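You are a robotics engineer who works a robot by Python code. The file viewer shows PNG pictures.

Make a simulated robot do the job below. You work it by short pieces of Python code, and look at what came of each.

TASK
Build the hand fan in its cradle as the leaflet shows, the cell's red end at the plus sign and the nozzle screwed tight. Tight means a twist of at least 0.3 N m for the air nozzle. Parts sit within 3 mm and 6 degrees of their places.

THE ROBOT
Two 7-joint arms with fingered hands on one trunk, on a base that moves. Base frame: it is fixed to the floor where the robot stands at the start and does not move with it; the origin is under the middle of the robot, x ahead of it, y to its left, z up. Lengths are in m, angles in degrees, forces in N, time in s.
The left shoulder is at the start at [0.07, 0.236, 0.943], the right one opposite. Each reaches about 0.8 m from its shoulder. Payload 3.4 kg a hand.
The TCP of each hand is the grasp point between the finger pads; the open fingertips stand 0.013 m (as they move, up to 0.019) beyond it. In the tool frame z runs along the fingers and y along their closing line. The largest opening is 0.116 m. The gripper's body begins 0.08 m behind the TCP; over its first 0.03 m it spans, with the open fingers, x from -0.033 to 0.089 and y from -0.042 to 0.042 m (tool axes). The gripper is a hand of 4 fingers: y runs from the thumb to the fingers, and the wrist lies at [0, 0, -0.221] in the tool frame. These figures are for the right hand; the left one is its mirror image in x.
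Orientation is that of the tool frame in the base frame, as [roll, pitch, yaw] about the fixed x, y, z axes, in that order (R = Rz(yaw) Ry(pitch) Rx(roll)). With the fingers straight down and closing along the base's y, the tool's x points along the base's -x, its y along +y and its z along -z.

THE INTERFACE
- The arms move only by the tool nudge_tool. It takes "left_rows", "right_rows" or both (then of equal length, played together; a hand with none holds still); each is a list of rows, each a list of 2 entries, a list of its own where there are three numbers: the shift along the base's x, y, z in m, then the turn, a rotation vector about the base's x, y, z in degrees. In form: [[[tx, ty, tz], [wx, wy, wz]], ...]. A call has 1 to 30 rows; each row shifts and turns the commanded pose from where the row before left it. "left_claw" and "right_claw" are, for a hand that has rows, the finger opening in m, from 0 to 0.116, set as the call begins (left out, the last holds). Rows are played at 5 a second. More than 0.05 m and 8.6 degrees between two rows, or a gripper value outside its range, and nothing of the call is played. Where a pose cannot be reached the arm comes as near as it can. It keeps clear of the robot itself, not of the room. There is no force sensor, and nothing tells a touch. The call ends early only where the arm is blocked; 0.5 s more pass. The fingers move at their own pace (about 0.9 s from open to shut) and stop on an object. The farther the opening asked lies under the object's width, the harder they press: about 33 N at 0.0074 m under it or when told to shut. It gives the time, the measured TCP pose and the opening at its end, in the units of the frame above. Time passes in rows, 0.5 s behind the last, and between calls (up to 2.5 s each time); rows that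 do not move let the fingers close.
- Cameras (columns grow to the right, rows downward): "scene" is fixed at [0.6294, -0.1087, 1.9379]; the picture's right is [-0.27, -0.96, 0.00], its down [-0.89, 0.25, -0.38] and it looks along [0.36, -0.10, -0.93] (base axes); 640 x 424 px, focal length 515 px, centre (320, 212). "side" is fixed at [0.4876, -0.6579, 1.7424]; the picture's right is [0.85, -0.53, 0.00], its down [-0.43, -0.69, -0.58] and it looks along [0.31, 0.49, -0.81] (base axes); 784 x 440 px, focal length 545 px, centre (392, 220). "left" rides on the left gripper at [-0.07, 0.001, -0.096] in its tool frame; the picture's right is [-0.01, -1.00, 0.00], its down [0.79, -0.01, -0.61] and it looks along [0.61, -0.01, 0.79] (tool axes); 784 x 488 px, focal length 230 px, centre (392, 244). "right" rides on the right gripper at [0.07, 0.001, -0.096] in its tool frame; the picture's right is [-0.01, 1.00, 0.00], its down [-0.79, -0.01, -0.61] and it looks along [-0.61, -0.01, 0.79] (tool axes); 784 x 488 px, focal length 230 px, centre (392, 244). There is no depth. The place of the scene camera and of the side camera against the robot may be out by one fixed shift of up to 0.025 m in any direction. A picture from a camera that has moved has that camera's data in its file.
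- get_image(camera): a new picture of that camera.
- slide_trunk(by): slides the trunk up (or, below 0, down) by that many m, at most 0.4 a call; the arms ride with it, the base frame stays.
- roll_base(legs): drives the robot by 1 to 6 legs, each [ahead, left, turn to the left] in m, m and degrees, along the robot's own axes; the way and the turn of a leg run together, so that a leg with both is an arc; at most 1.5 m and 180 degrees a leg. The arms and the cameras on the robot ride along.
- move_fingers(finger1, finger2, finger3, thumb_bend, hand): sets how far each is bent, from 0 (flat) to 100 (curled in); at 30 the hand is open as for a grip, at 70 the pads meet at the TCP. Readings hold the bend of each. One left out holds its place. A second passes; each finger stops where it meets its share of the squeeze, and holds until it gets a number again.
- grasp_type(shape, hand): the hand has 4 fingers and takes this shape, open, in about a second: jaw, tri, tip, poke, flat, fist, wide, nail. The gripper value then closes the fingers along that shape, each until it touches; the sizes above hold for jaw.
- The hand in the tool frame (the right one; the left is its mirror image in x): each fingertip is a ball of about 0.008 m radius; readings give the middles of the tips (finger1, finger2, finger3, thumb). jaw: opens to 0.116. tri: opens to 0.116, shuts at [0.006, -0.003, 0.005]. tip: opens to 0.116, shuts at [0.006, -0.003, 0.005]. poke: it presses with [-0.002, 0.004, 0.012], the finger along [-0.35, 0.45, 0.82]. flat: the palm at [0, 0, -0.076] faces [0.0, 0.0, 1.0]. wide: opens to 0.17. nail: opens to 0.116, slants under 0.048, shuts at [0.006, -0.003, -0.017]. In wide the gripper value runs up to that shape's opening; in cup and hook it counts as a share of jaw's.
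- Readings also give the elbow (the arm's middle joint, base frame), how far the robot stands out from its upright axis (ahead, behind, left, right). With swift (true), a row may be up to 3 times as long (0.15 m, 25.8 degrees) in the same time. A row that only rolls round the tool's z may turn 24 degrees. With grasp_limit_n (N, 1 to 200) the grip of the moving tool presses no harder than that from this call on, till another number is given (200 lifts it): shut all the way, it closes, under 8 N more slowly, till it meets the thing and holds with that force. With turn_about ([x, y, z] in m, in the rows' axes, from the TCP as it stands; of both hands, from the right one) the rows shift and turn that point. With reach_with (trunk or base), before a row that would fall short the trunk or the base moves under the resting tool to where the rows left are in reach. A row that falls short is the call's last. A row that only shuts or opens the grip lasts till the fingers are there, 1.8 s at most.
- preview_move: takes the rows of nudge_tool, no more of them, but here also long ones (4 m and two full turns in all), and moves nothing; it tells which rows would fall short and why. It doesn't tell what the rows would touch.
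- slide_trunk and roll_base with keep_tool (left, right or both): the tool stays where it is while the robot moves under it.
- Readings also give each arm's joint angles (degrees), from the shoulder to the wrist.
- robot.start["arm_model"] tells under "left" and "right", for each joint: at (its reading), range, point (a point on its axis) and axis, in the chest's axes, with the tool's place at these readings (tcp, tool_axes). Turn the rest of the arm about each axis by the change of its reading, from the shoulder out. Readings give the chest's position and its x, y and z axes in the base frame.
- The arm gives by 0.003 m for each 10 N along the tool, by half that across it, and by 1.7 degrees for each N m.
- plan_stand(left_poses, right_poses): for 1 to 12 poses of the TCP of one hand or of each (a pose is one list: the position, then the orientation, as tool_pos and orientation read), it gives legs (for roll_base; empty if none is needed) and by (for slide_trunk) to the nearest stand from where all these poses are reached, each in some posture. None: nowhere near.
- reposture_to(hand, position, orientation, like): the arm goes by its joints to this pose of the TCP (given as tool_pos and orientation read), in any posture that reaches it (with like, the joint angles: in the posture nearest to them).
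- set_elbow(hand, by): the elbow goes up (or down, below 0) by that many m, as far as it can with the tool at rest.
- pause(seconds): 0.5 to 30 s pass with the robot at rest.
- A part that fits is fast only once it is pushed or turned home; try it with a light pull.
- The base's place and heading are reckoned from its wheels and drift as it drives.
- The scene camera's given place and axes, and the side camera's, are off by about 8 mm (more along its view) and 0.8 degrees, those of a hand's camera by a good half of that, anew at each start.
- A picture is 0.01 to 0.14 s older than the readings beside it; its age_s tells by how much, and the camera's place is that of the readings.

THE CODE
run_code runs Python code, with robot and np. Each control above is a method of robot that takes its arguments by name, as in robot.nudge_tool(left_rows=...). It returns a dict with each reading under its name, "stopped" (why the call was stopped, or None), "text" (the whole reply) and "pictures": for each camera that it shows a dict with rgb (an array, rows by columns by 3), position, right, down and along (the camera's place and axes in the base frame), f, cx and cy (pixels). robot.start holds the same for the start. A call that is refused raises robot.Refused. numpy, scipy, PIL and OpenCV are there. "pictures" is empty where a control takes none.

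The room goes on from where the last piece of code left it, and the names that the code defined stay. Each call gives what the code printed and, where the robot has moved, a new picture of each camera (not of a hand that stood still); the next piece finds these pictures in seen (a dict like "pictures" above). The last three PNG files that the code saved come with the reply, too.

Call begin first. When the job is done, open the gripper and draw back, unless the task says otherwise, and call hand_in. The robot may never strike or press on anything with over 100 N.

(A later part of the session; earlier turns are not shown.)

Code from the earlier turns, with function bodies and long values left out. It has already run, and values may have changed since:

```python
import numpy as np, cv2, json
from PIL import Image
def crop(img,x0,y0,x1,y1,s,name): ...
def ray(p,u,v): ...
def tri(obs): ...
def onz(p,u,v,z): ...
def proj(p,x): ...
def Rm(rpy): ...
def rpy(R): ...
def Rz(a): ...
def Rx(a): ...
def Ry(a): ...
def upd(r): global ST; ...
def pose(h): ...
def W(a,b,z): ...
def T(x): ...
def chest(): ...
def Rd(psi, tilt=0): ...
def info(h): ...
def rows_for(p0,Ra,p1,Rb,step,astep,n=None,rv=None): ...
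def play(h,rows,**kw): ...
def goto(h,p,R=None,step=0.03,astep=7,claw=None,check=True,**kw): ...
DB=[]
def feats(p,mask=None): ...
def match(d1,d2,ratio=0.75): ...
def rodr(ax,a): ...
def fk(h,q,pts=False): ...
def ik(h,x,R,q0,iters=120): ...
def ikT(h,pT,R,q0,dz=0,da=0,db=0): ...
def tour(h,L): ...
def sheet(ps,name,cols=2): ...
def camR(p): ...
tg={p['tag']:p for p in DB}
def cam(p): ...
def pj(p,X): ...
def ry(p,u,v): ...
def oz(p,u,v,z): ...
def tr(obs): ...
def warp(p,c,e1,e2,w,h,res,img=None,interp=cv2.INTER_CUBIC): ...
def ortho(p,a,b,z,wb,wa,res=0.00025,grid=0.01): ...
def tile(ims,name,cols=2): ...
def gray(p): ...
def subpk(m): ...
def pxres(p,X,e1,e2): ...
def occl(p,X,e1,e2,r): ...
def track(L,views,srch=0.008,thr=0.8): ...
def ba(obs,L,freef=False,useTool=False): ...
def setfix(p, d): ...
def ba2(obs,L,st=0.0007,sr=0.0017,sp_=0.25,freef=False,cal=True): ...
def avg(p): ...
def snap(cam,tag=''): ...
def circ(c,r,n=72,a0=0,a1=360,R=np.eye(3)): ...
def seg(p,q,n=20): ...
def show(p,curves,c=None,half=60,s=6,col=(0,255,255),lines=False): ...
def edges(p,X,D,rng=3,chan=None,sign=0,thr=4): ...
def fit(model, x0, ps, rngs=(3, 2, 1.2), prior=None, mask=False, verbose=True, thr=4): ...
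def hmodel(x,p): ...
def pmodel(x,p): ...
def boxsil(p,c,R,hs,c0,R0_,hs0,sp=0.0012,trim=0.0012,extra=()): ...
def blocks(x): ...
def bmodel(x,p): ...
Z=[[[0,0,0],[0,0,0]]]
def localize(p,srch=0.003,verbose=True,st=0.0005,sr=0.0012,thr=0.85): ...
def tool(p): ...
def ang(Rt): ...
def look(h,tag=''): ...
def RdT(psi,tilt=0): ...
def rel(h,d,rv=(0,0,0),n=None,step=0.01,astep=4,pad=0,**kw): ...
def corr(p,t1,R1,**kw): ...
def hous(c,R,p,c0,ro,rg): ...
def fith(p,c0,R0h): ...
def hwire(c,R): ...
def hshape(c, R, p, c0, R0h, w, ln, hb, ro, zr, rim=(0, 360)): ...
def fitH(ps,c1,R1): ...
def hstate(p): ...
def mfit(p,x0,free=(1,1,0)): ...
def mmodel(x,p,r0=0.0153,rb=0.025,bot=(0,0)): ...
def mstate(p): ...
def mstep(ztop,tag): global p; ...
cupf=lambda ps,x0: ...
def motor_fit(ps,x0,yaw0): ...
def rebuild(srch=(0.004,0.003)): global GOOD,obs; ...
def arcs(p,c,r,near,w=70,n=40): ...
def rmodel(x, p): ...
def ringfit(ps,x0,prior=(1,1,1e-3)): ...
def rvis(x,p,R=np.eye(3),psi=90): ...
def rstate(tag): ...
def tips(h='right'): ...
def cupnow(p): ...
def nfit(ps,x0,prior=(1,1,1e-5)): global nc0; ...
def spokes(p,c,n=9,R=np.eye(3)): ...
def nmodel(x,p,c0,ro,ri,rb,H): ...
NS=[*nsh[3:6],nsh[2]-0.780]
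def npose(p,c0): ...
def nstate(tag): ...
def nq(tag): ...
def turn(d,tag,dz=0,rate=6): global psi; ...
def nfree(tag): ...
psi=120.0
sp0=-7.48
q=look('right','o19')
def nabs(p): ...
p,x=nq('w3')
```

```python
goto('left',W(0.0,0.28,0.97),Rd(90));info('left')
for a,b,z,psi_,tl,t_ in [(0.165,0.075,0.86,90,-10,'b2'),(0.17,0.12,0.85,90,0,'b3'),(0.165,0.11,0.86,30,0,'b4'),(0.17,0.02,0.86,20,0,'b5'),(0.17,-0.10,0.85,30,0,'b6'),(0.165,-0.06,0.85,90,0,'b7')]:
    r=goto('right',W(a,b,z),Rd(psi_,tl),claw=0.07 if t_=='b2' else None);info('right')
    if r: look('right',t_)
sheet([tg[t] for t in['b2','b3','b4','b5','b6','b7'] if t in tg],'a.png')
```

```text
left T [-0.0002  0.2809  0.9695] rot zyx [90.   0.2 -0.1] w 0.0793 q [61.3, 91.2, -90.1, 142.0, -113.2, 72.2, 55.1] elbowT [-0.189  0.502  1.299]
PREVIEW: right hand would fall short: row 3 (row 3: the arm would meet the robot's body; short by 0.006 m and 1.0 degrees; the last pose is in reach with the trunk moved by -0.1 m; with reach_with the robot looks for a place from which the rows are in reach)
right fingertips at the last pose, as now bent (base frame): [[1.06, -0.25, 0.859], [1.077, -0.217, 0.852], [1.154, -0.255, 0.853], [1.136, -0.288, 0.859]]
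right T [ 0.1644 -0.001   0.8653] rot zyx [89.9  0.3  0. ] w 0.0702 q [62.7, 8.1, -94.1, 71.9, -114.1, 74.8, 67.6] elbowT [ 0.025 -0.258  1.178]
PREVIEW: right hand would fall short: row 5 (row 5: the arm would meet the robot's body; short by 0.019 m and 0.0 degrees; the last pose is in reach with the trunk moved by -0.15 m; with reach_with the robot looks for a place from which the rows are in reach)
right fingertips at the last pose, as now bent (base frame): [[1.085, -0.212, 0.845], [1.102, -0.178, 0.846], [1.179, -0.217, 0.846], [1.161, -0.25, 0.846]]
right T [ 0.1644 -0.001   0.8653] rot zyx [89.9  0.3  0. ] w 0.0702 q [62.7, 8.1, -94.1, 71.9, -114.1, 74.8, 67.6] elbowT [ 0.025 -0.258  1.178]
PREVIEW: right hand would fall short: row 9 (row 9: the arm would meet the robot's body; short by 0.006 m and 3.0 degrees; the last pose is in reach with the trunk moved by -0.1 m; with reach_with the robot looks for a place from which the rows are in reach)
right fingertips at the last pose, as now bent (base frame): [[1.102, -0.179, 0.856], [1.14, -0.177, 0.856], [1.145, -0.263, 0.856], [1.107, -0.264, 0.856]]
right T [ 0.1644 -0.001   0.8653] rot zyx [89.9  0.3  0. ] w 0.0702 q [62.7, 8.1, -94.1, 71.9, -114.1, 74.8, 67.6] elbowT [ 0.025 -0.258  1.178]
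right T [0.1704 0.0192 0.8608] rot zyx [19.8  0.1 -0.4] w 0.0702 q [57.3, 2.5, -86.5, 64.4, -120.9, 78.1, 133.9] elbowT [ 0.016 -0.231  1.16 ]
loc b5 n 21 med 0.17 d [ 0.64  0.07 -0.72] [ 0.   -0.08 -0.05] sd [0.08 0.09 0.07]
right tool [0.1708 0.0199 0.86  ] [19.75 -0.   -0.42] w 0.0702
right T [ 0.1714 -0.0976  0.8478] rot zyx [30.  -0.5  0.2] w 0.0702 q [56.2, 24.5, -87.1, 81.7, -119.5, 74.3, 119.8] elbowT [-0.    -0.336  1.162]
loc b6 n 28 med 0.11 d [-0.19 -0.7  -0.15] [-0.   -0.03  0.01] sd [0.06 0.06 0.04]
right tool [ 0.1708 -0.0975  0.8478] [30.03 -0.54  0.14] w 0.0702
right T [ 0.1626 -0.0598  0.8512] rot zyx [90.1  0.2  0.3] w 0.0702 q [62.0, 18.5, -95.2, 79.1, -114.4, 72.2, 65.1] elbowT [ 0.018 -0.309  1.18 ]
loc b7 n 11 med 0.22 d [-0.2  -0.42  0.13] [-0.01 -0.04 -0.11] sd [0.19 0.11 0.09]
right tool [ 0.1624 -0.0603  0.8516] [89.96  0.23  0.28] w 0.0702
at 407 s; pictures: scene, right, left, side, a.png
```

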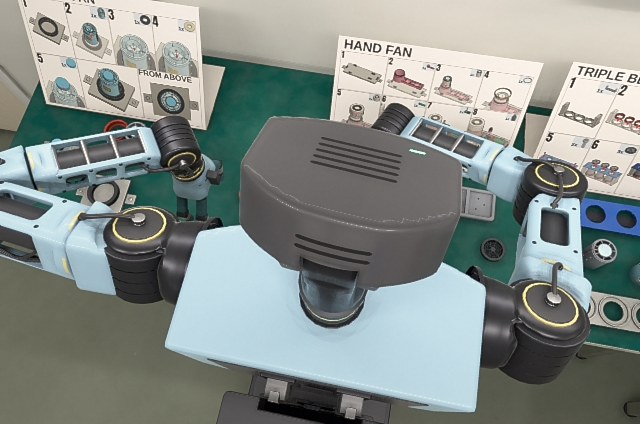

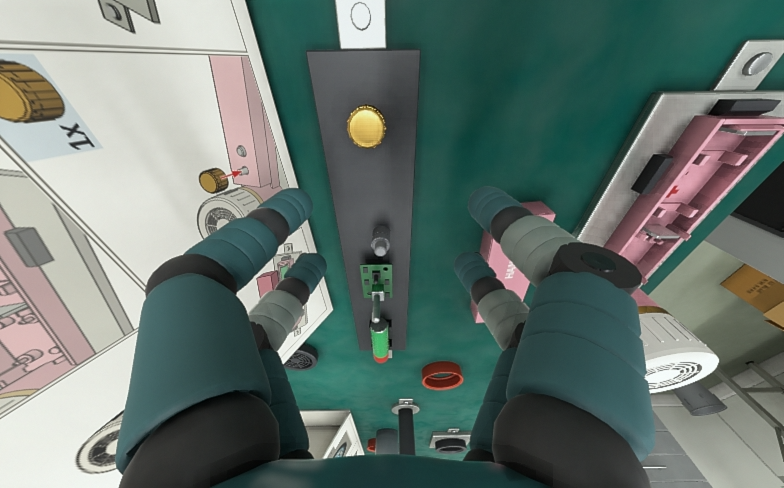

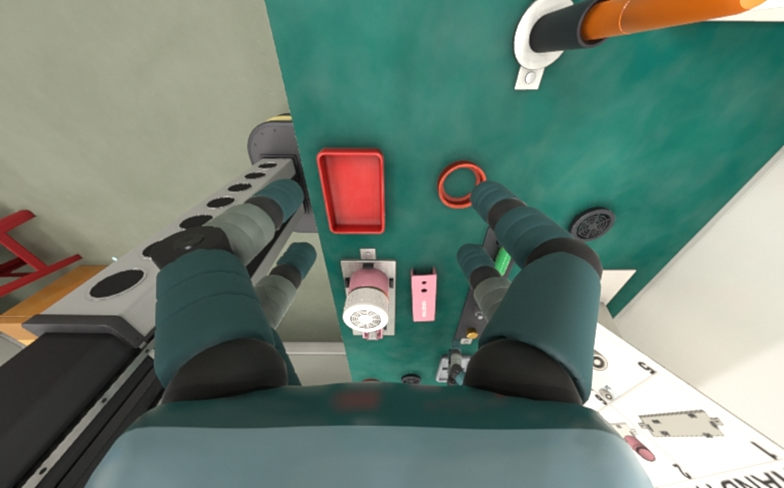

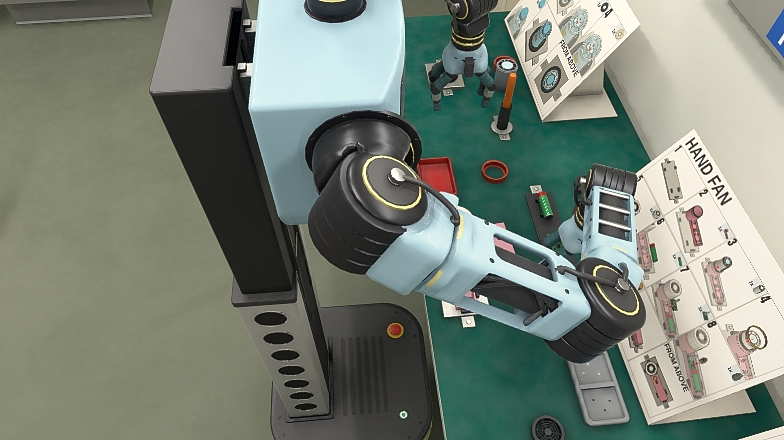

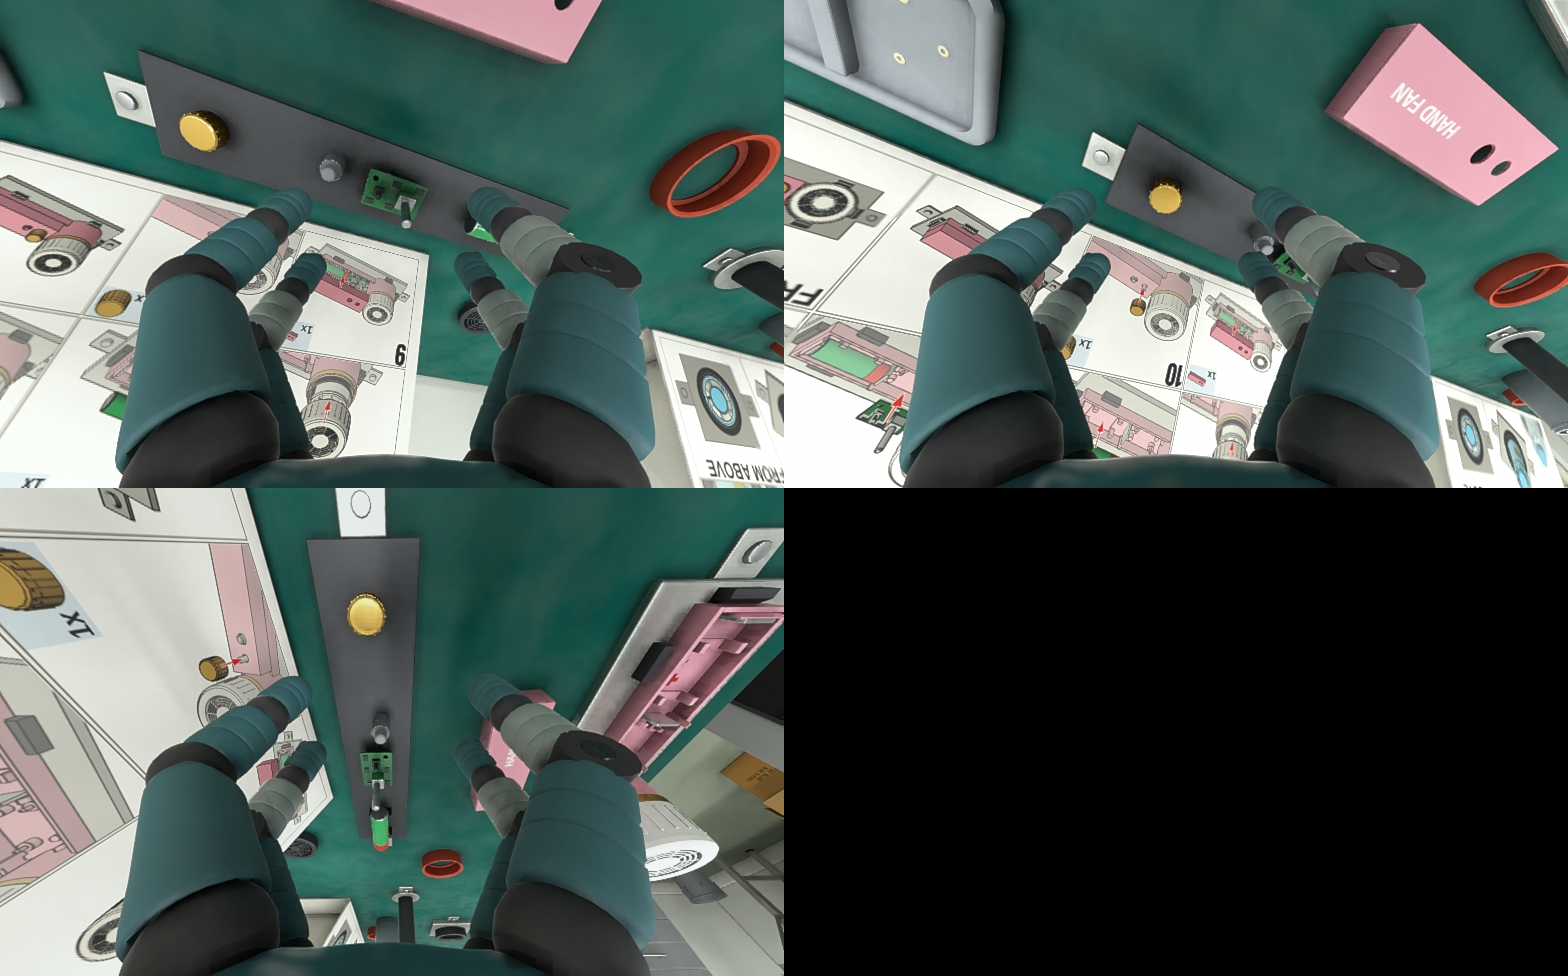

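```python
goto('right',W(0.05,-0.08,0.90),Rd(90))
r=upd(robot.slide_trunk(by=-0.06,keep_tool='both'));info('right');info('left')
for a,b,z,psi_,tl,t_ in [(-0.035,-0.035,0.84,90,0,'i0'),(-0.03,-0.06,0.85,135,0,'i1'),(-0.025,-0.06,0.85,180,0,'i2'),(-0.02,-0.12,0.88,120,0,'')]:
    r=goto('right',W(a,b,z),Rd(psi_,tl),step=0.02);info('right')
    if r and t_: look('right',t_)
for a,b,z,psi_,tl,t_ in [(0.08,0.18,0.93,90,0,''),(0.17,0.13,0.87,140,0,'e0'),(0.172,0.115,0.85,90,0,'e1')]:
    r=goto('left',W(a,b,z),Rd(psi_,tl),claw=0.045);info('left')
    if r and t_: look('left',t_)
sheet([tg[t] for t in['i0','i1','i2','e0'] if t in tg],'a.png')
```

```text
right T [ 0.0509 -0.0814  0.8997] rot zyx [90.1  0.1 -0.4] w 0.0702 q [64.9, 33.6, -97.3, 116.6, -118.9, 81.3, 85.9] elbowT [-0.001 -0.376  1.184]
left T [-0.0007  0.2809  0.9698] rot zyx [90.   0.1 -0.1] w 0.0793 q [68.8, 92.9, -93.4, 143.9, -109.8, 74.9, 54.2] elbowT [-0.197  0.496  1.282]
right T [-0.0356 -0.0345  0.8407] rot zyx [89.9  0.   0.3] w 0.0702 q [54.5, 23.2, -104.8, 115.3, -132.2, 80.6, 99.4] elbowT [-0.007 -0.333  1.129]
loc i0 n 9 med 0.24 d [-0.08  0.82 -0.11] [ 0.   -0.04  0.06] sd [0.11 0.14 0.11]
right tool [-0.0358 -0.0341  0.8403] [90.04 -0.03  0.27] w 0.0702
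right T [-0.0296 -0.0607  0.8486] rot zyx [135.2  -0.1   0. ] w 0.0702 q [65.4, 26.2, -113.0, 119.9, -127.4, 74.4, 57.9] elbowT [ 0.009 -0.346  1.169]
loc i1 n 13 med 0.14 d [-0.41  0.08  0.4 ] [-0.03  0.03 -0.03] sd [0.16 0.12 0.1 ]
right tool [-0.0307 -0.0597  0.8488] [135.15  -0.09   0.05] w 0.0702
right T [-0.0242 -0.0583  0.8505] rot zyx [179.7   0.    0.1] w 0.0702 q [73.6, 22.4, -119.9, 119.1, -123.1, 68.2, 17.2] elbowT [ 0.031 -0.333  1.2  ]
loc i2 n 9 med 0.27 d [-0.75 -0.52 -0.11] [-0.05  0.04  0.06] sd [0.16 0.19 0.11]
right tool [-0.0258 -0.0579  0.8497] [179.71   0.     0.06] w 0.0702
right T [-0.0212 -0.1225  0.8797] rot zyx [120.3  -0.3  -0.1] w 0.0702 q [68.8, 42.0, -111.9, 130.4, -126.6, 74.6, 65.7] elbowT [-0.015 -0.411  1.196]
left T [0.081  0.1781 0.9326] rot zyx [90.  -0.2 -0.1] w 0.0458 q [64.4, 58.9, -89.0, 124.0, -113.2, 80.3, 67.7] elbowT [-0.06   0.444  1.217]
left T [0.1697 0.1325 0.8691] rot zyx [139.9  -0.3  -0.3] w 0.0458 q [59.7, 37.7, -85.7, 93.8, -115.4, 77.7, 108.5] elbowT [-0.007  0.371  1.174]
loc e0 n 23 med 0.13 d [ 0.02 -0.52 -0.09] [-0.01  0.03 -0.09] sd [0.14 0.1  0.12]
left tool [0.1701 0.1321 0.8692] [139.88  -0.33  -0.24] w 0.0458
left T [0.173  0.114  0.8494] rot zyx [90.1  0.4  0.1] w 0.0458 q [61.7, 33.8, -91.2, 89.4, -114.0, 73.1, 60.1] elbowT [0.003 0.351 1.17 ]
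loc e1 n 9 med 0.21 d [-0.6   0.15 -0.65] [ 0.03 -0.08  0.06] sd [0.18 0.18 0.2 ]
left tool [0.1714 0.1143 0.849 ] [90.16  0.33  0.03] w 0.0458
at 424 s; pictures: scene, right, left, side, a.png
```

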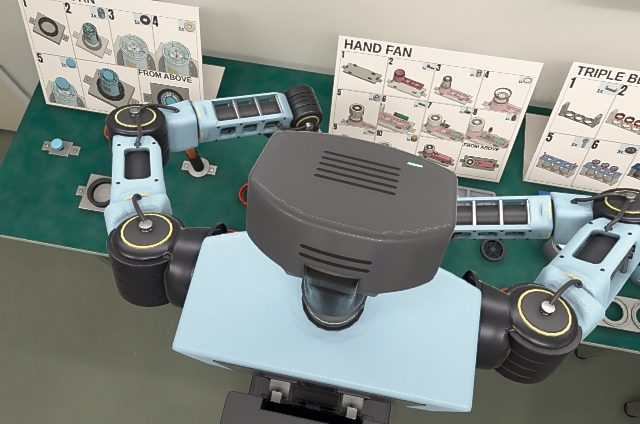

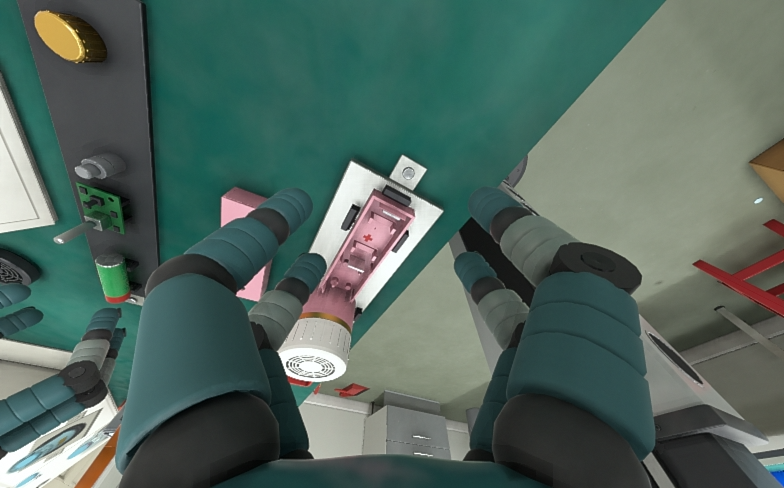

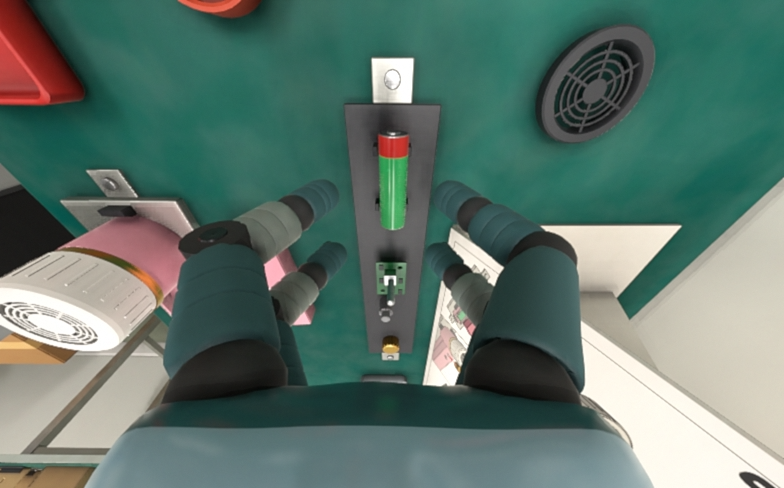

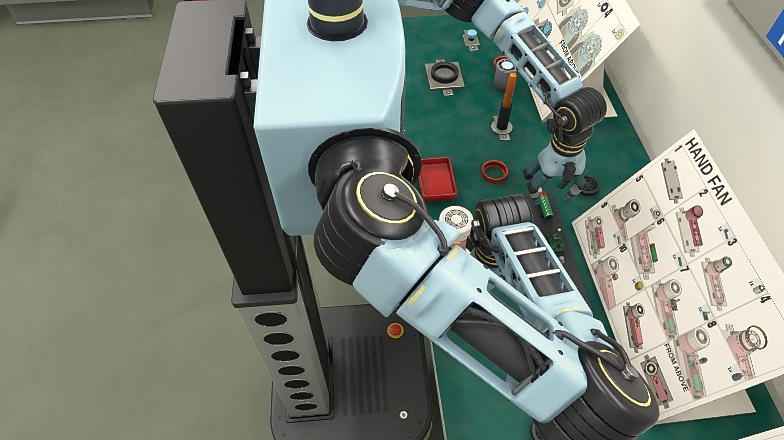

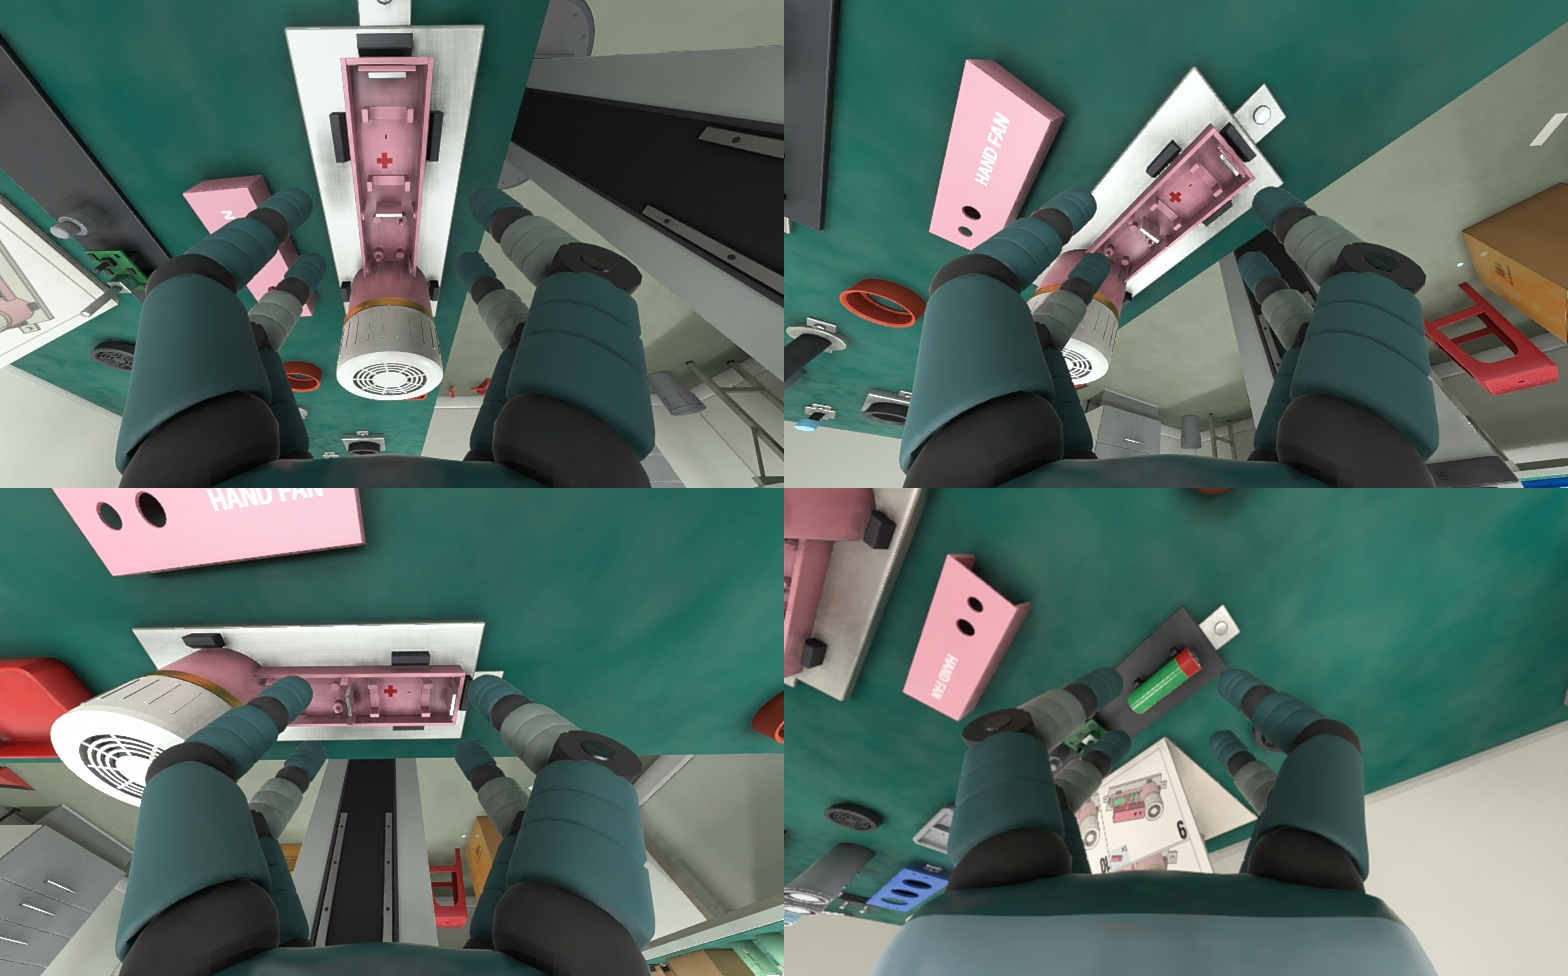

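```python
tile([show(tg['i0'],[],c=(388,165),half=(55,115),s=7),show(tg['i1'],[],c=(388,195),half=(110,115),s=7)[:,:1540//2*2][:, :770*2]][:1]+[show(tg['i1'],[],c=(425,185),half=(55,115),s=7)],'a.png')
tile([show(tg['i2'],[],c=(385,210),half=(90,45),s=9)],'b.png',1)
tile([ortho(tg[t],-0.035,-0.043,0.8007,0.135,0.05,0.0001,0.005) for t in['i0','i1','i2']],'c.png',1)
```

```text
at 424 s; pictures: a.png, b.png, c.png
```

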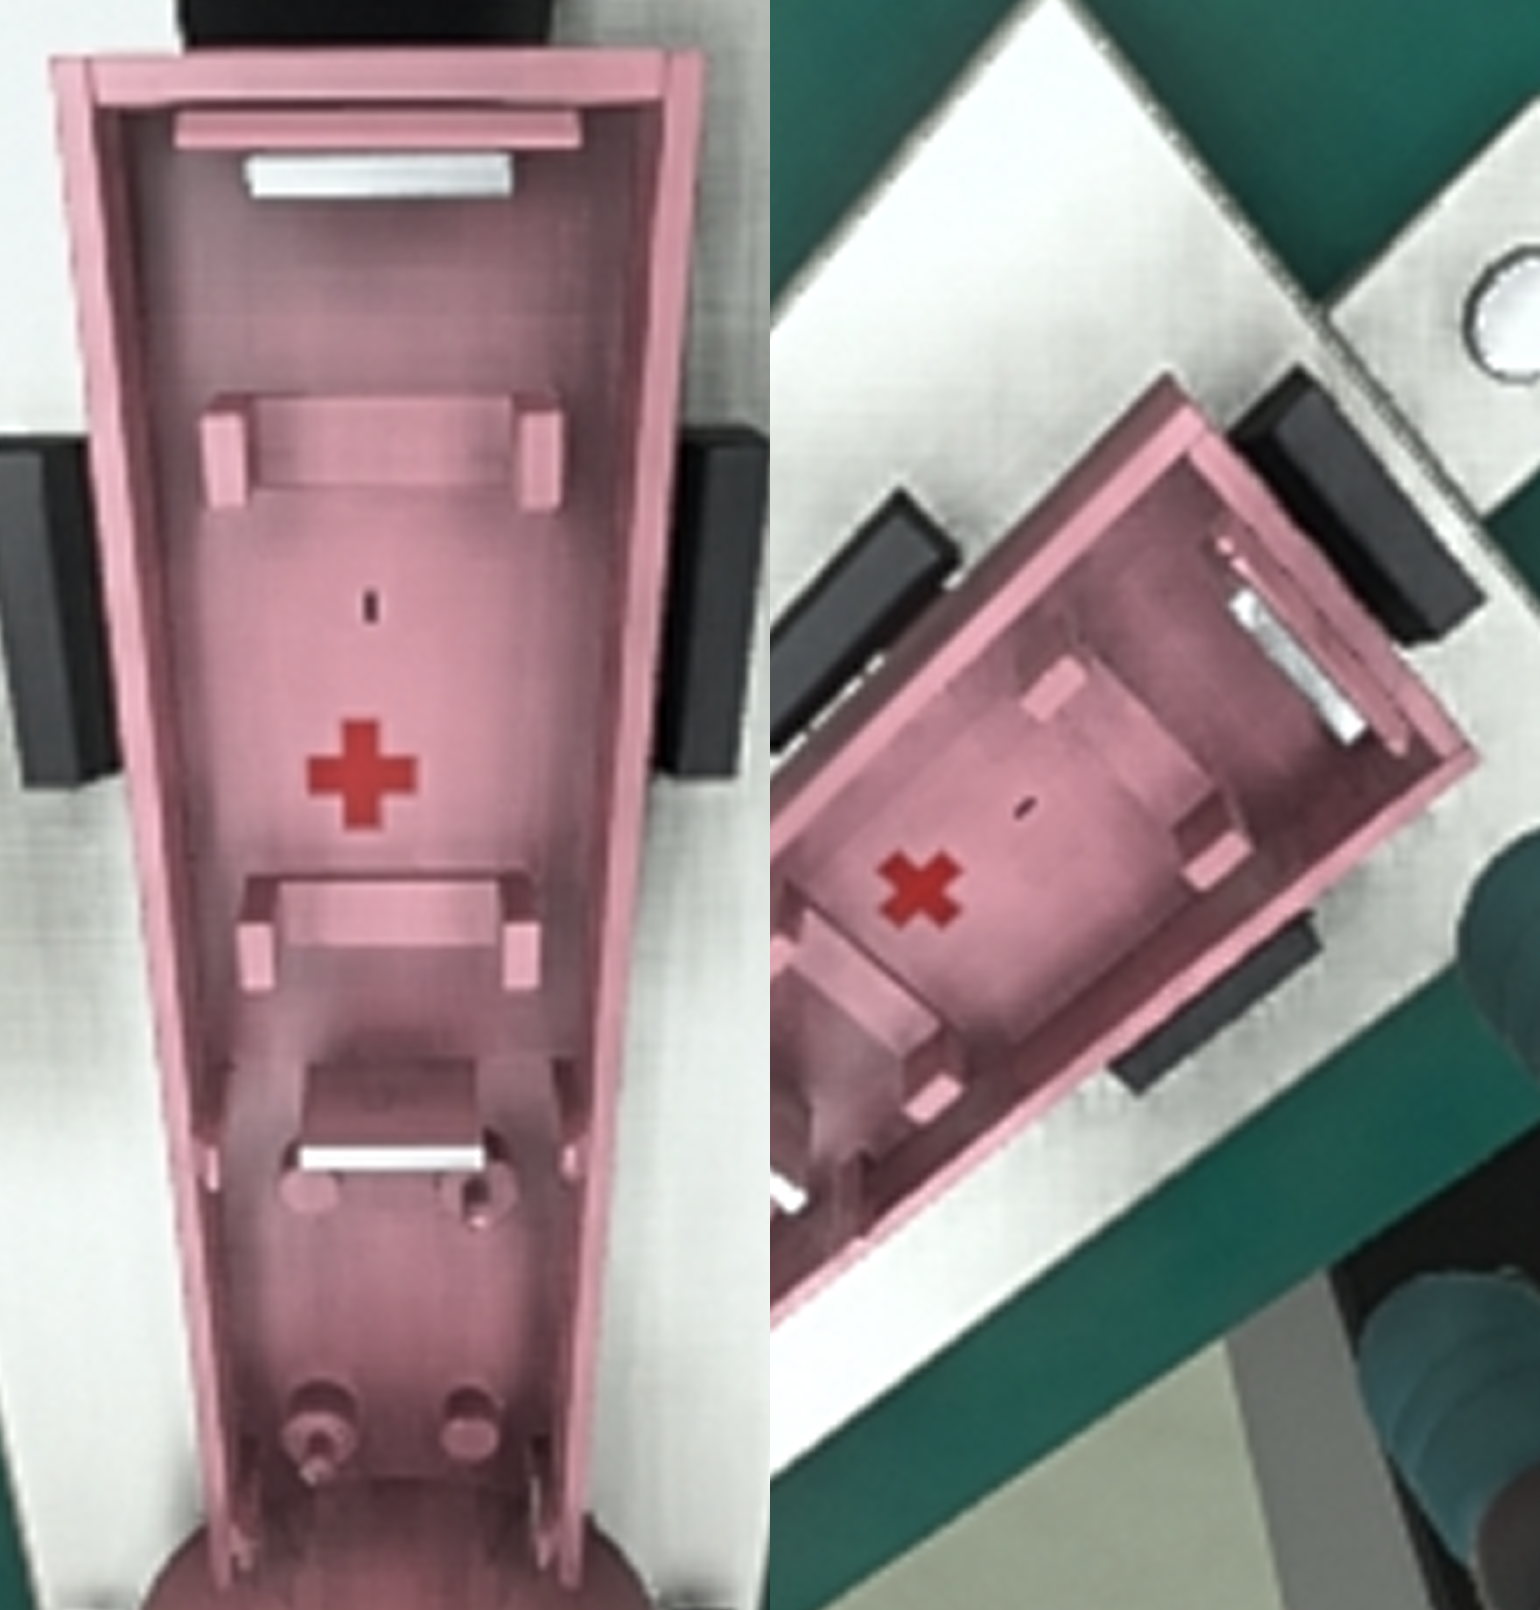

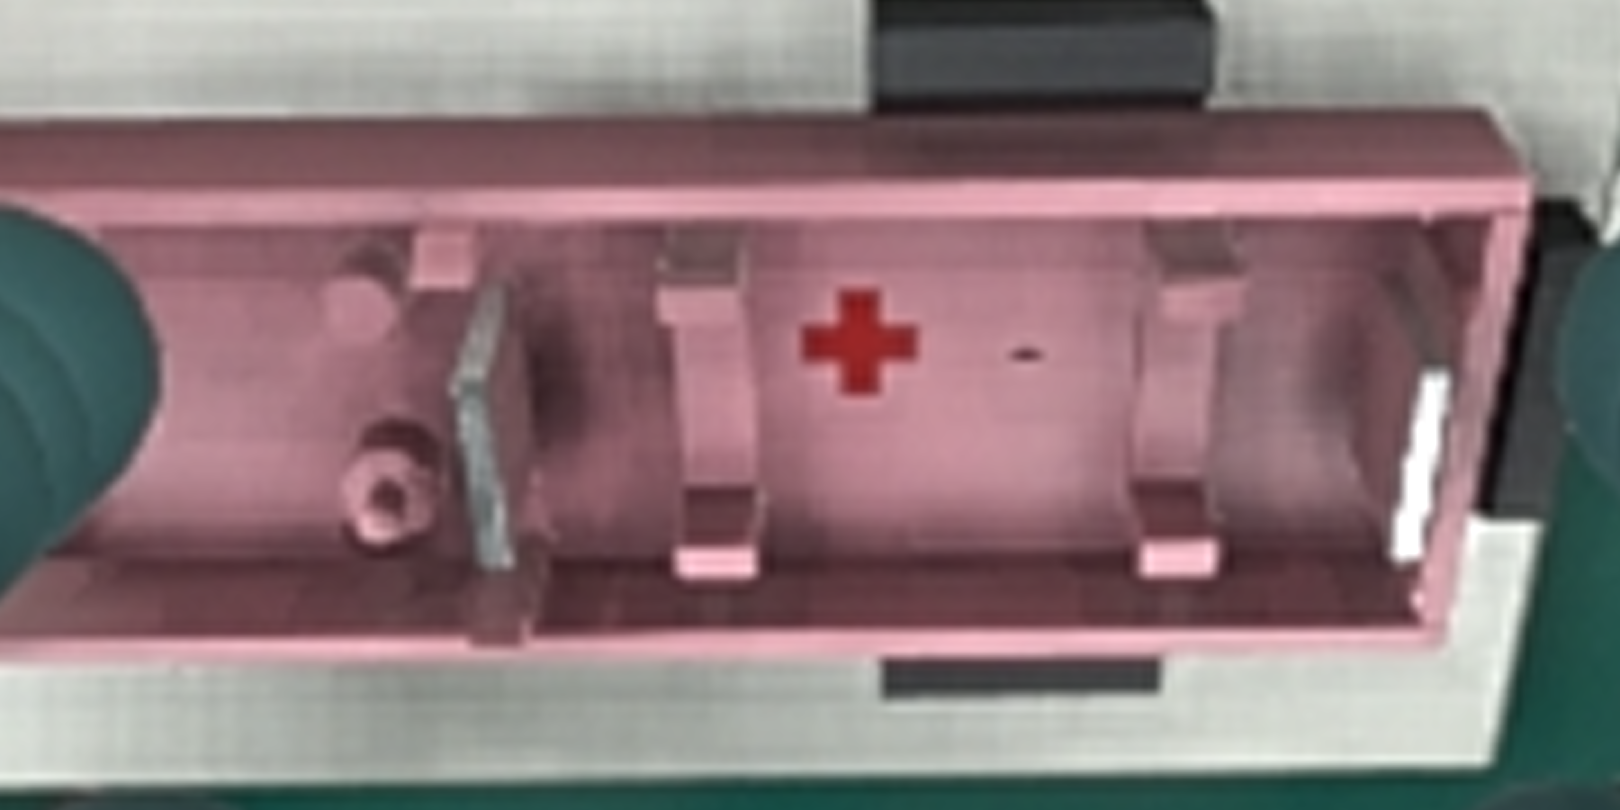

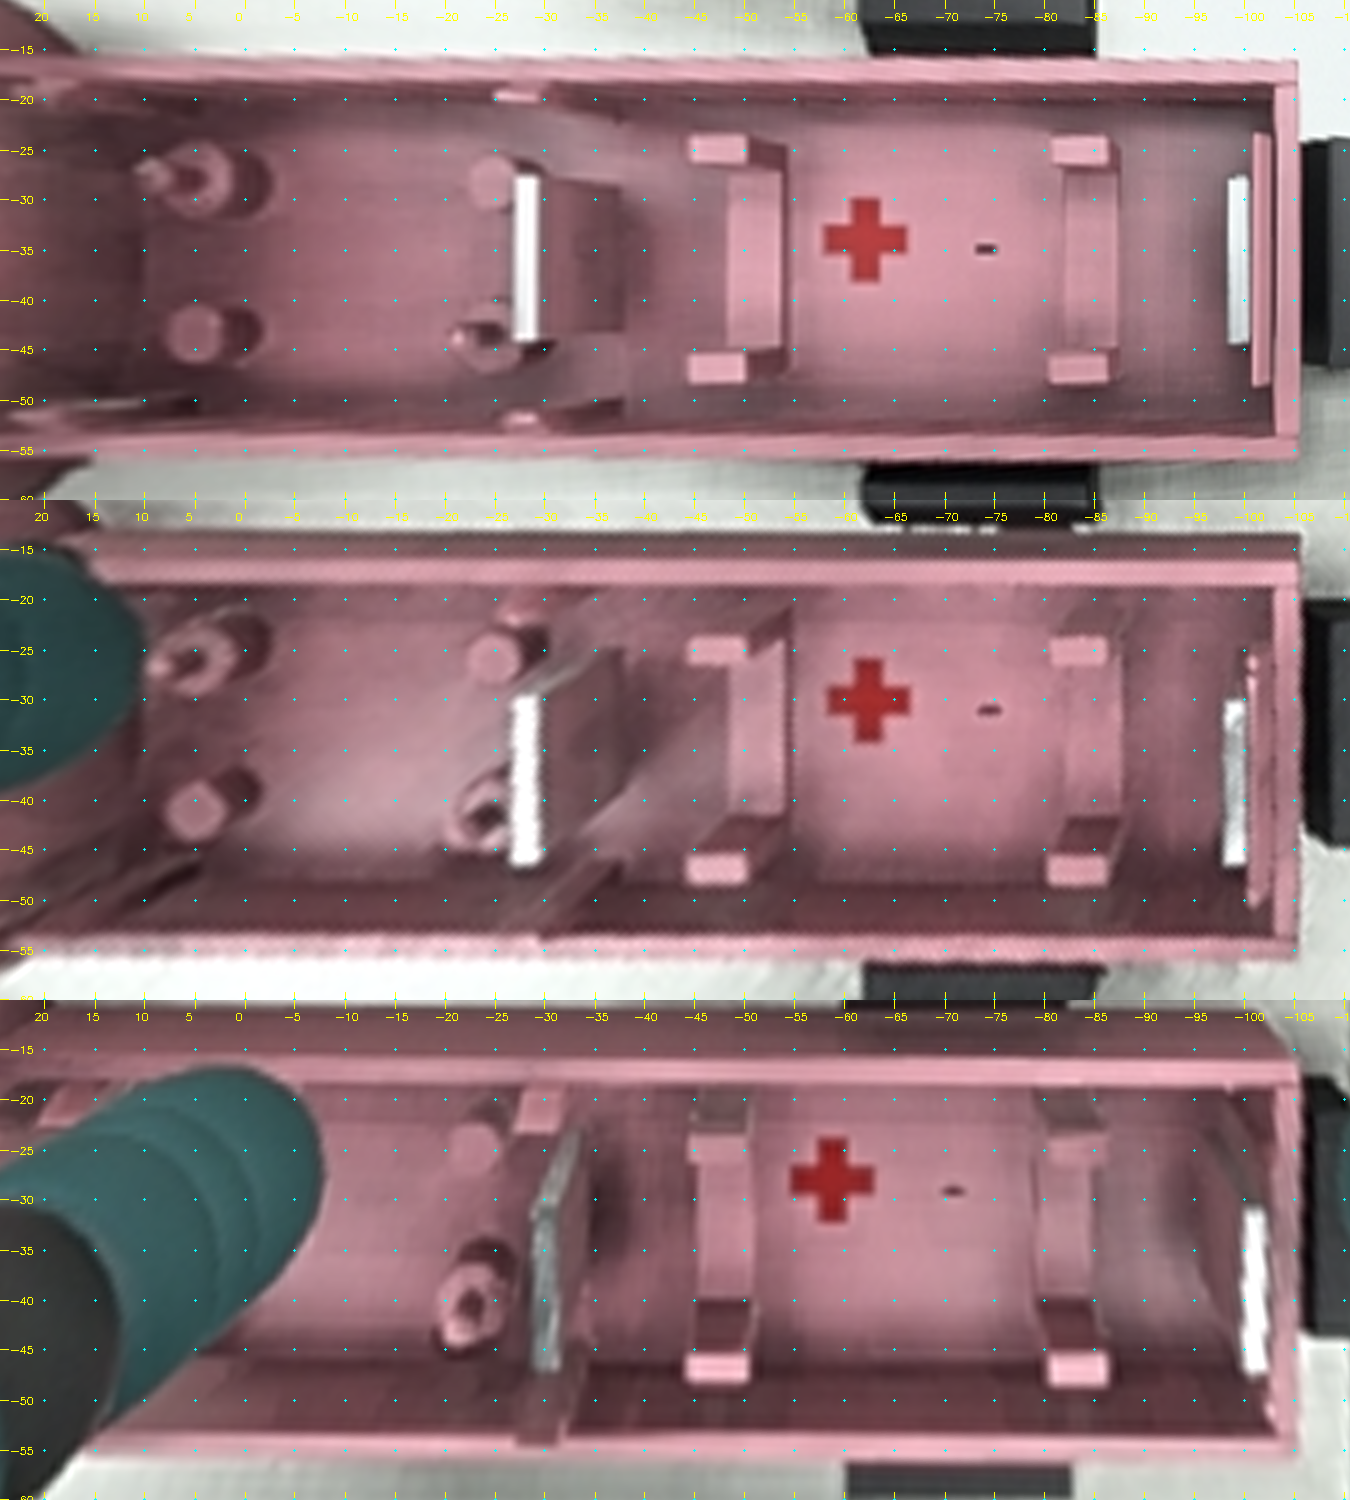

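```python
def tro(z,lst):
    # points read off ortho views at height z: [(tag,a_mm,b_mm)]
    x,e=tr([(tg[t],*pj(tg[t],[a/1e3,b/1e3,z])) for t,a,b in lst]);return x,(e*1e3).round(2)
print('plate1',tro(0.8007,[('i0',-35.9,-28.15),('i1',-38.1,-28.1),('i2',-39.0,-30.0)]))
print('plate2',tro(0.8007,[('i0',-36.0,-99.4),('i1',-38.3,-99.1),('i2',-39.3,-101.1)]))
print('post',tro(0.8007,[('i0',-46.8,-47.3),('i1',-46.9,-47.3),('i2',-46.9,-47.3)]),tro(0.8007,[('i0',-46.8,-83.5),('i1',-47,-83.3),('i2',-47,-83.4)]))
print('saddle',tro(0.8007,[('i0',-35.8,-50.9),('i1',-32.8,-51),('i2',-31.4,-48)]))
print('boss',tro(0.8007,[('i0',-28.2,-24.8),('i1',-26,-24.8),('i2',-24.9,-23)]),tro(0.8007,[('i0',-43.3,5),('i1',-41.2,5.1)]))
print('pinbase',tro(0.8007,[('i0',-43.6,-24.5),('i1',-41.7,-24.5),('i2',-40.6,-22.7)]),'tip',tro(0.8007,[('i0',-43.9,-21.3),('i1',-43.4,-21),('i2',-43.5,-21.3)]),tro(0.8007,[('i0',-27.3,9.8),('i1',-26.9,9.3)]))
def cylsil(p,c,d,r,s0,s1,n=20):
    o=cam(p)[0];v=o-c;v=v-d*(v@d);D=np.linalg.norm(v);u=v/D;w=np.cross(d,u);k=r/D;out=[]
    for s in(1,-1):
        off=r*(k*u+s*np.sqrt(1-k*k)*w);out.append(seg(c+off+d*s0,c+off+d*s1,n))
    return out
def endR(d):
    e1=np.cross(d,[0,0,1.]);e1/=np.linalg.norm(e1);return np.c_[e1,np.cross(d,e1),d]
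def cellm(x,p,c0,r=None,hl=None,red=None):
    c=np.array(x[:3]);d=Rz(x[3])@Rx(x[4])@[0,1.,0];R=endR(d);out=cylsil(p,c,d,r,-0.028,0.028,24)
    o=cam(p)[0]-c0;a=np.degrees(np.arctan2(o@R[:,1],o@R[:,0])) if False else np.degrees(np.arctan2(o@endR(np.array([0,1.,0]))[:,1],o@endR(np.array([0,1.,0]))[:,0]))
    out+=[circ(c+d*hl,r,14,a-55,a+55,R),circ(c-d*hl,r,14,a-55,a+55,R)]
    return out
es=[tg[t] for t in['e0','e1','l1','l5','c5','k8','n2']]
print(tr([(tg['e1'],394,158),(tg['e0'],1182-784,665-488),(tg['l1'],1328-784,35)]))
c0=np.array([0.172,0.114,0.799])
tile([ortho(p,0.172,0.114,0.799,0.09,0.04,0.00012,0.005) for p in es[:6]],'a.png')
```

```text
plate1 (array([-0.036 , -0.0311,  0.8058]), array([0.03, 0.06, 0.03]))
plate2 (array([-0.0361, -0.0995,  0.8061]), array([0.03, 0.03, 0.03]))
post (array([-0.0468, -0.0473,  0.8008]), array([0.03, 0.03, 0.03])) (array([-0.0468, -0.0834,  0.801 ]), array([0.13, 0.08, 0.06]))
saddle (array([-0.0358, -0.0474,  0.7924]), array([0.15, 0.03, 0.16]))
boss (array([-0.0278, -0.0214,  0.795 ]), array([0.05, 0.08, 0.1 ])) (array([-0.0436,  0.0098,  0.7951]), array([0.04, 0.04]))
pinbase (array([-0.0439, -0.0212,  0.7954]), array([0.03, 0.08, 0.06])) tip (array([-0.0437, -0.021 ,  0.8003]), array([0.18, 0.3 , 0.18])) (array([-0.0272,  0.0104,  0.7998]), array([0.19, 0.19]))
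(array([0.1741, 0.1387, 0.8005]), array([0.0017, 0.0024, 0.001 ]))
at 424 s; pictures: a.png
```

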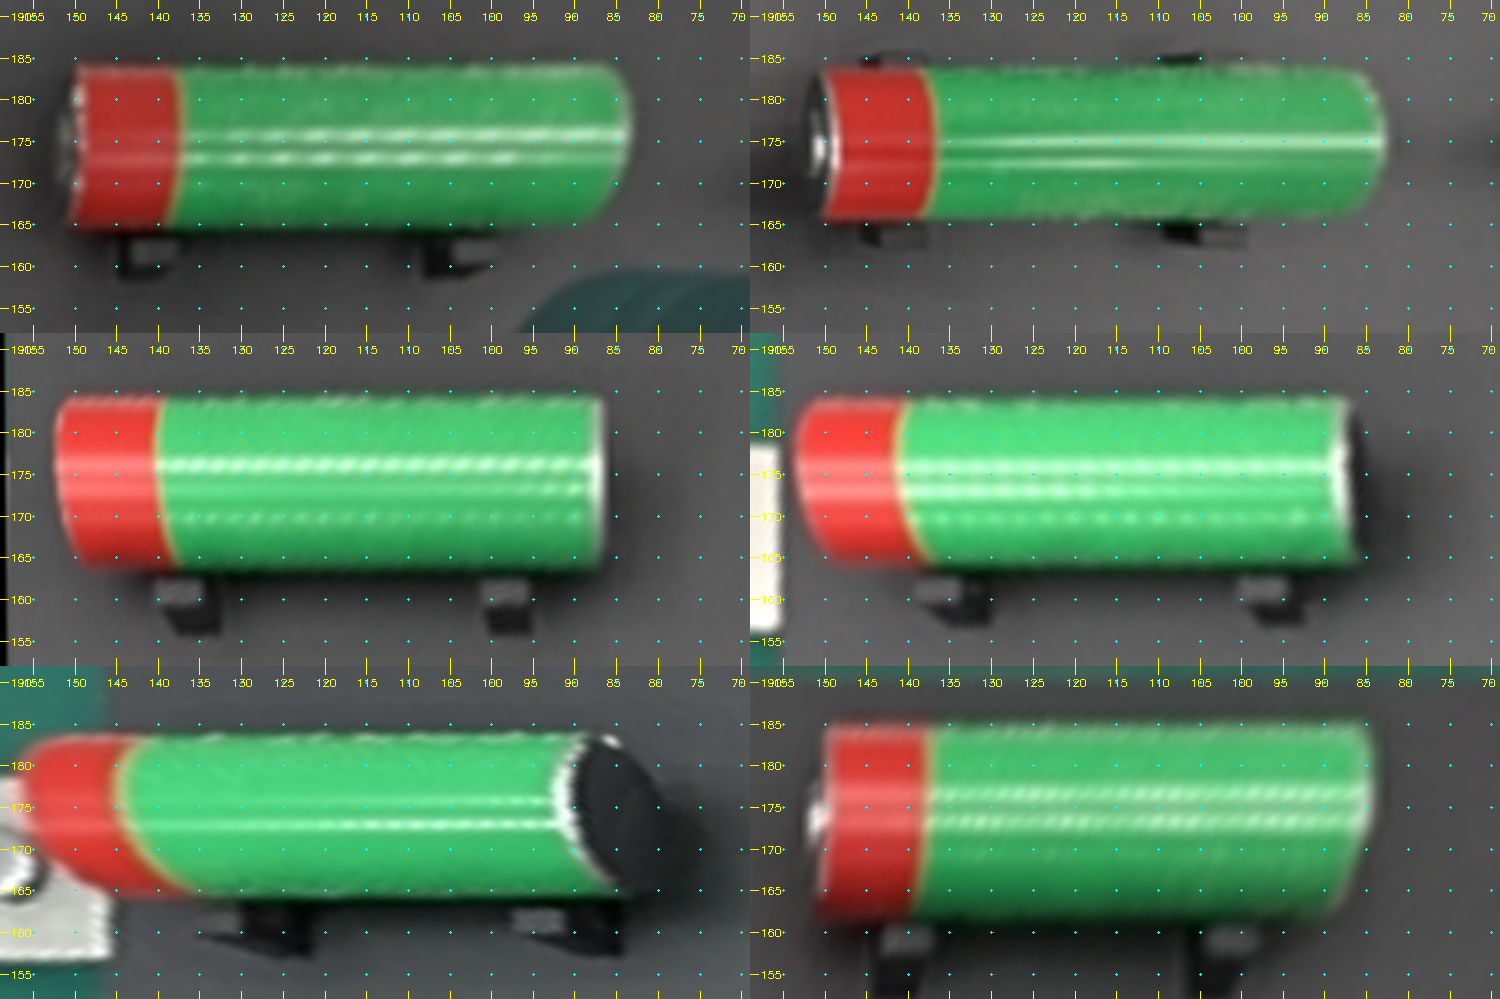

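```python
import inspect
print(info('left')); print(info('right'))
```

```text
left T [0.173  0.114  0.8494] rot zyx [90.1  0.4  0.1] w 0.0458 q [61.7, 33.8, -91.2, 89.4, -114.0, 73.1, 60.1] elbowT [0.003 0.351 1.17 ]
None
right T [-0.0208 -0.1221  0.8809] rot zyx [120.3  -0.3  -0.1] w 0.0702 q [69.0, 42.1, -111.8, 130.8, -126.5, 74.8, 65.8] elbowT [-0.017 -0.414  1.199]
None
at 424 s; pictures: none, as the robot has not moved
```

```python
r=goto('right',W(-0.02,-0.19,0.89),Rd(110,10)); info('right')
p=look('left','c0')
print(tips('left'))
Image.fromarray(p['rgb']).resize((1568,976),Image.BICUBIC).save('c0.png')
```

```text
right T [-0.0214 -0.1887  0.8891] rot zyx [110.   -9.4  -0.3] w 0.0702 q [70.6, 66.4, -112.6, 135.5, -120.7, 61.1, 54.7] elbowT [-0.098 -0.488  1.232]
loc c0 n 10 med 0.23 d [-0.68 -0.06 -0.61] [ 0.05 -0.09  0.01] sd [0.19 0.18 0.2 ]
left tool [0.1715 0.1138 0.8488] [90.18  0.25 -0.04] w 0.0458
w 0.0458 y [ 0.0305  0.0298 -0.0307 -0.0306] z [0.0037 0.004  0.0052 0.0044]
at 425 s; pictures: scene, right, side, c0.png
```

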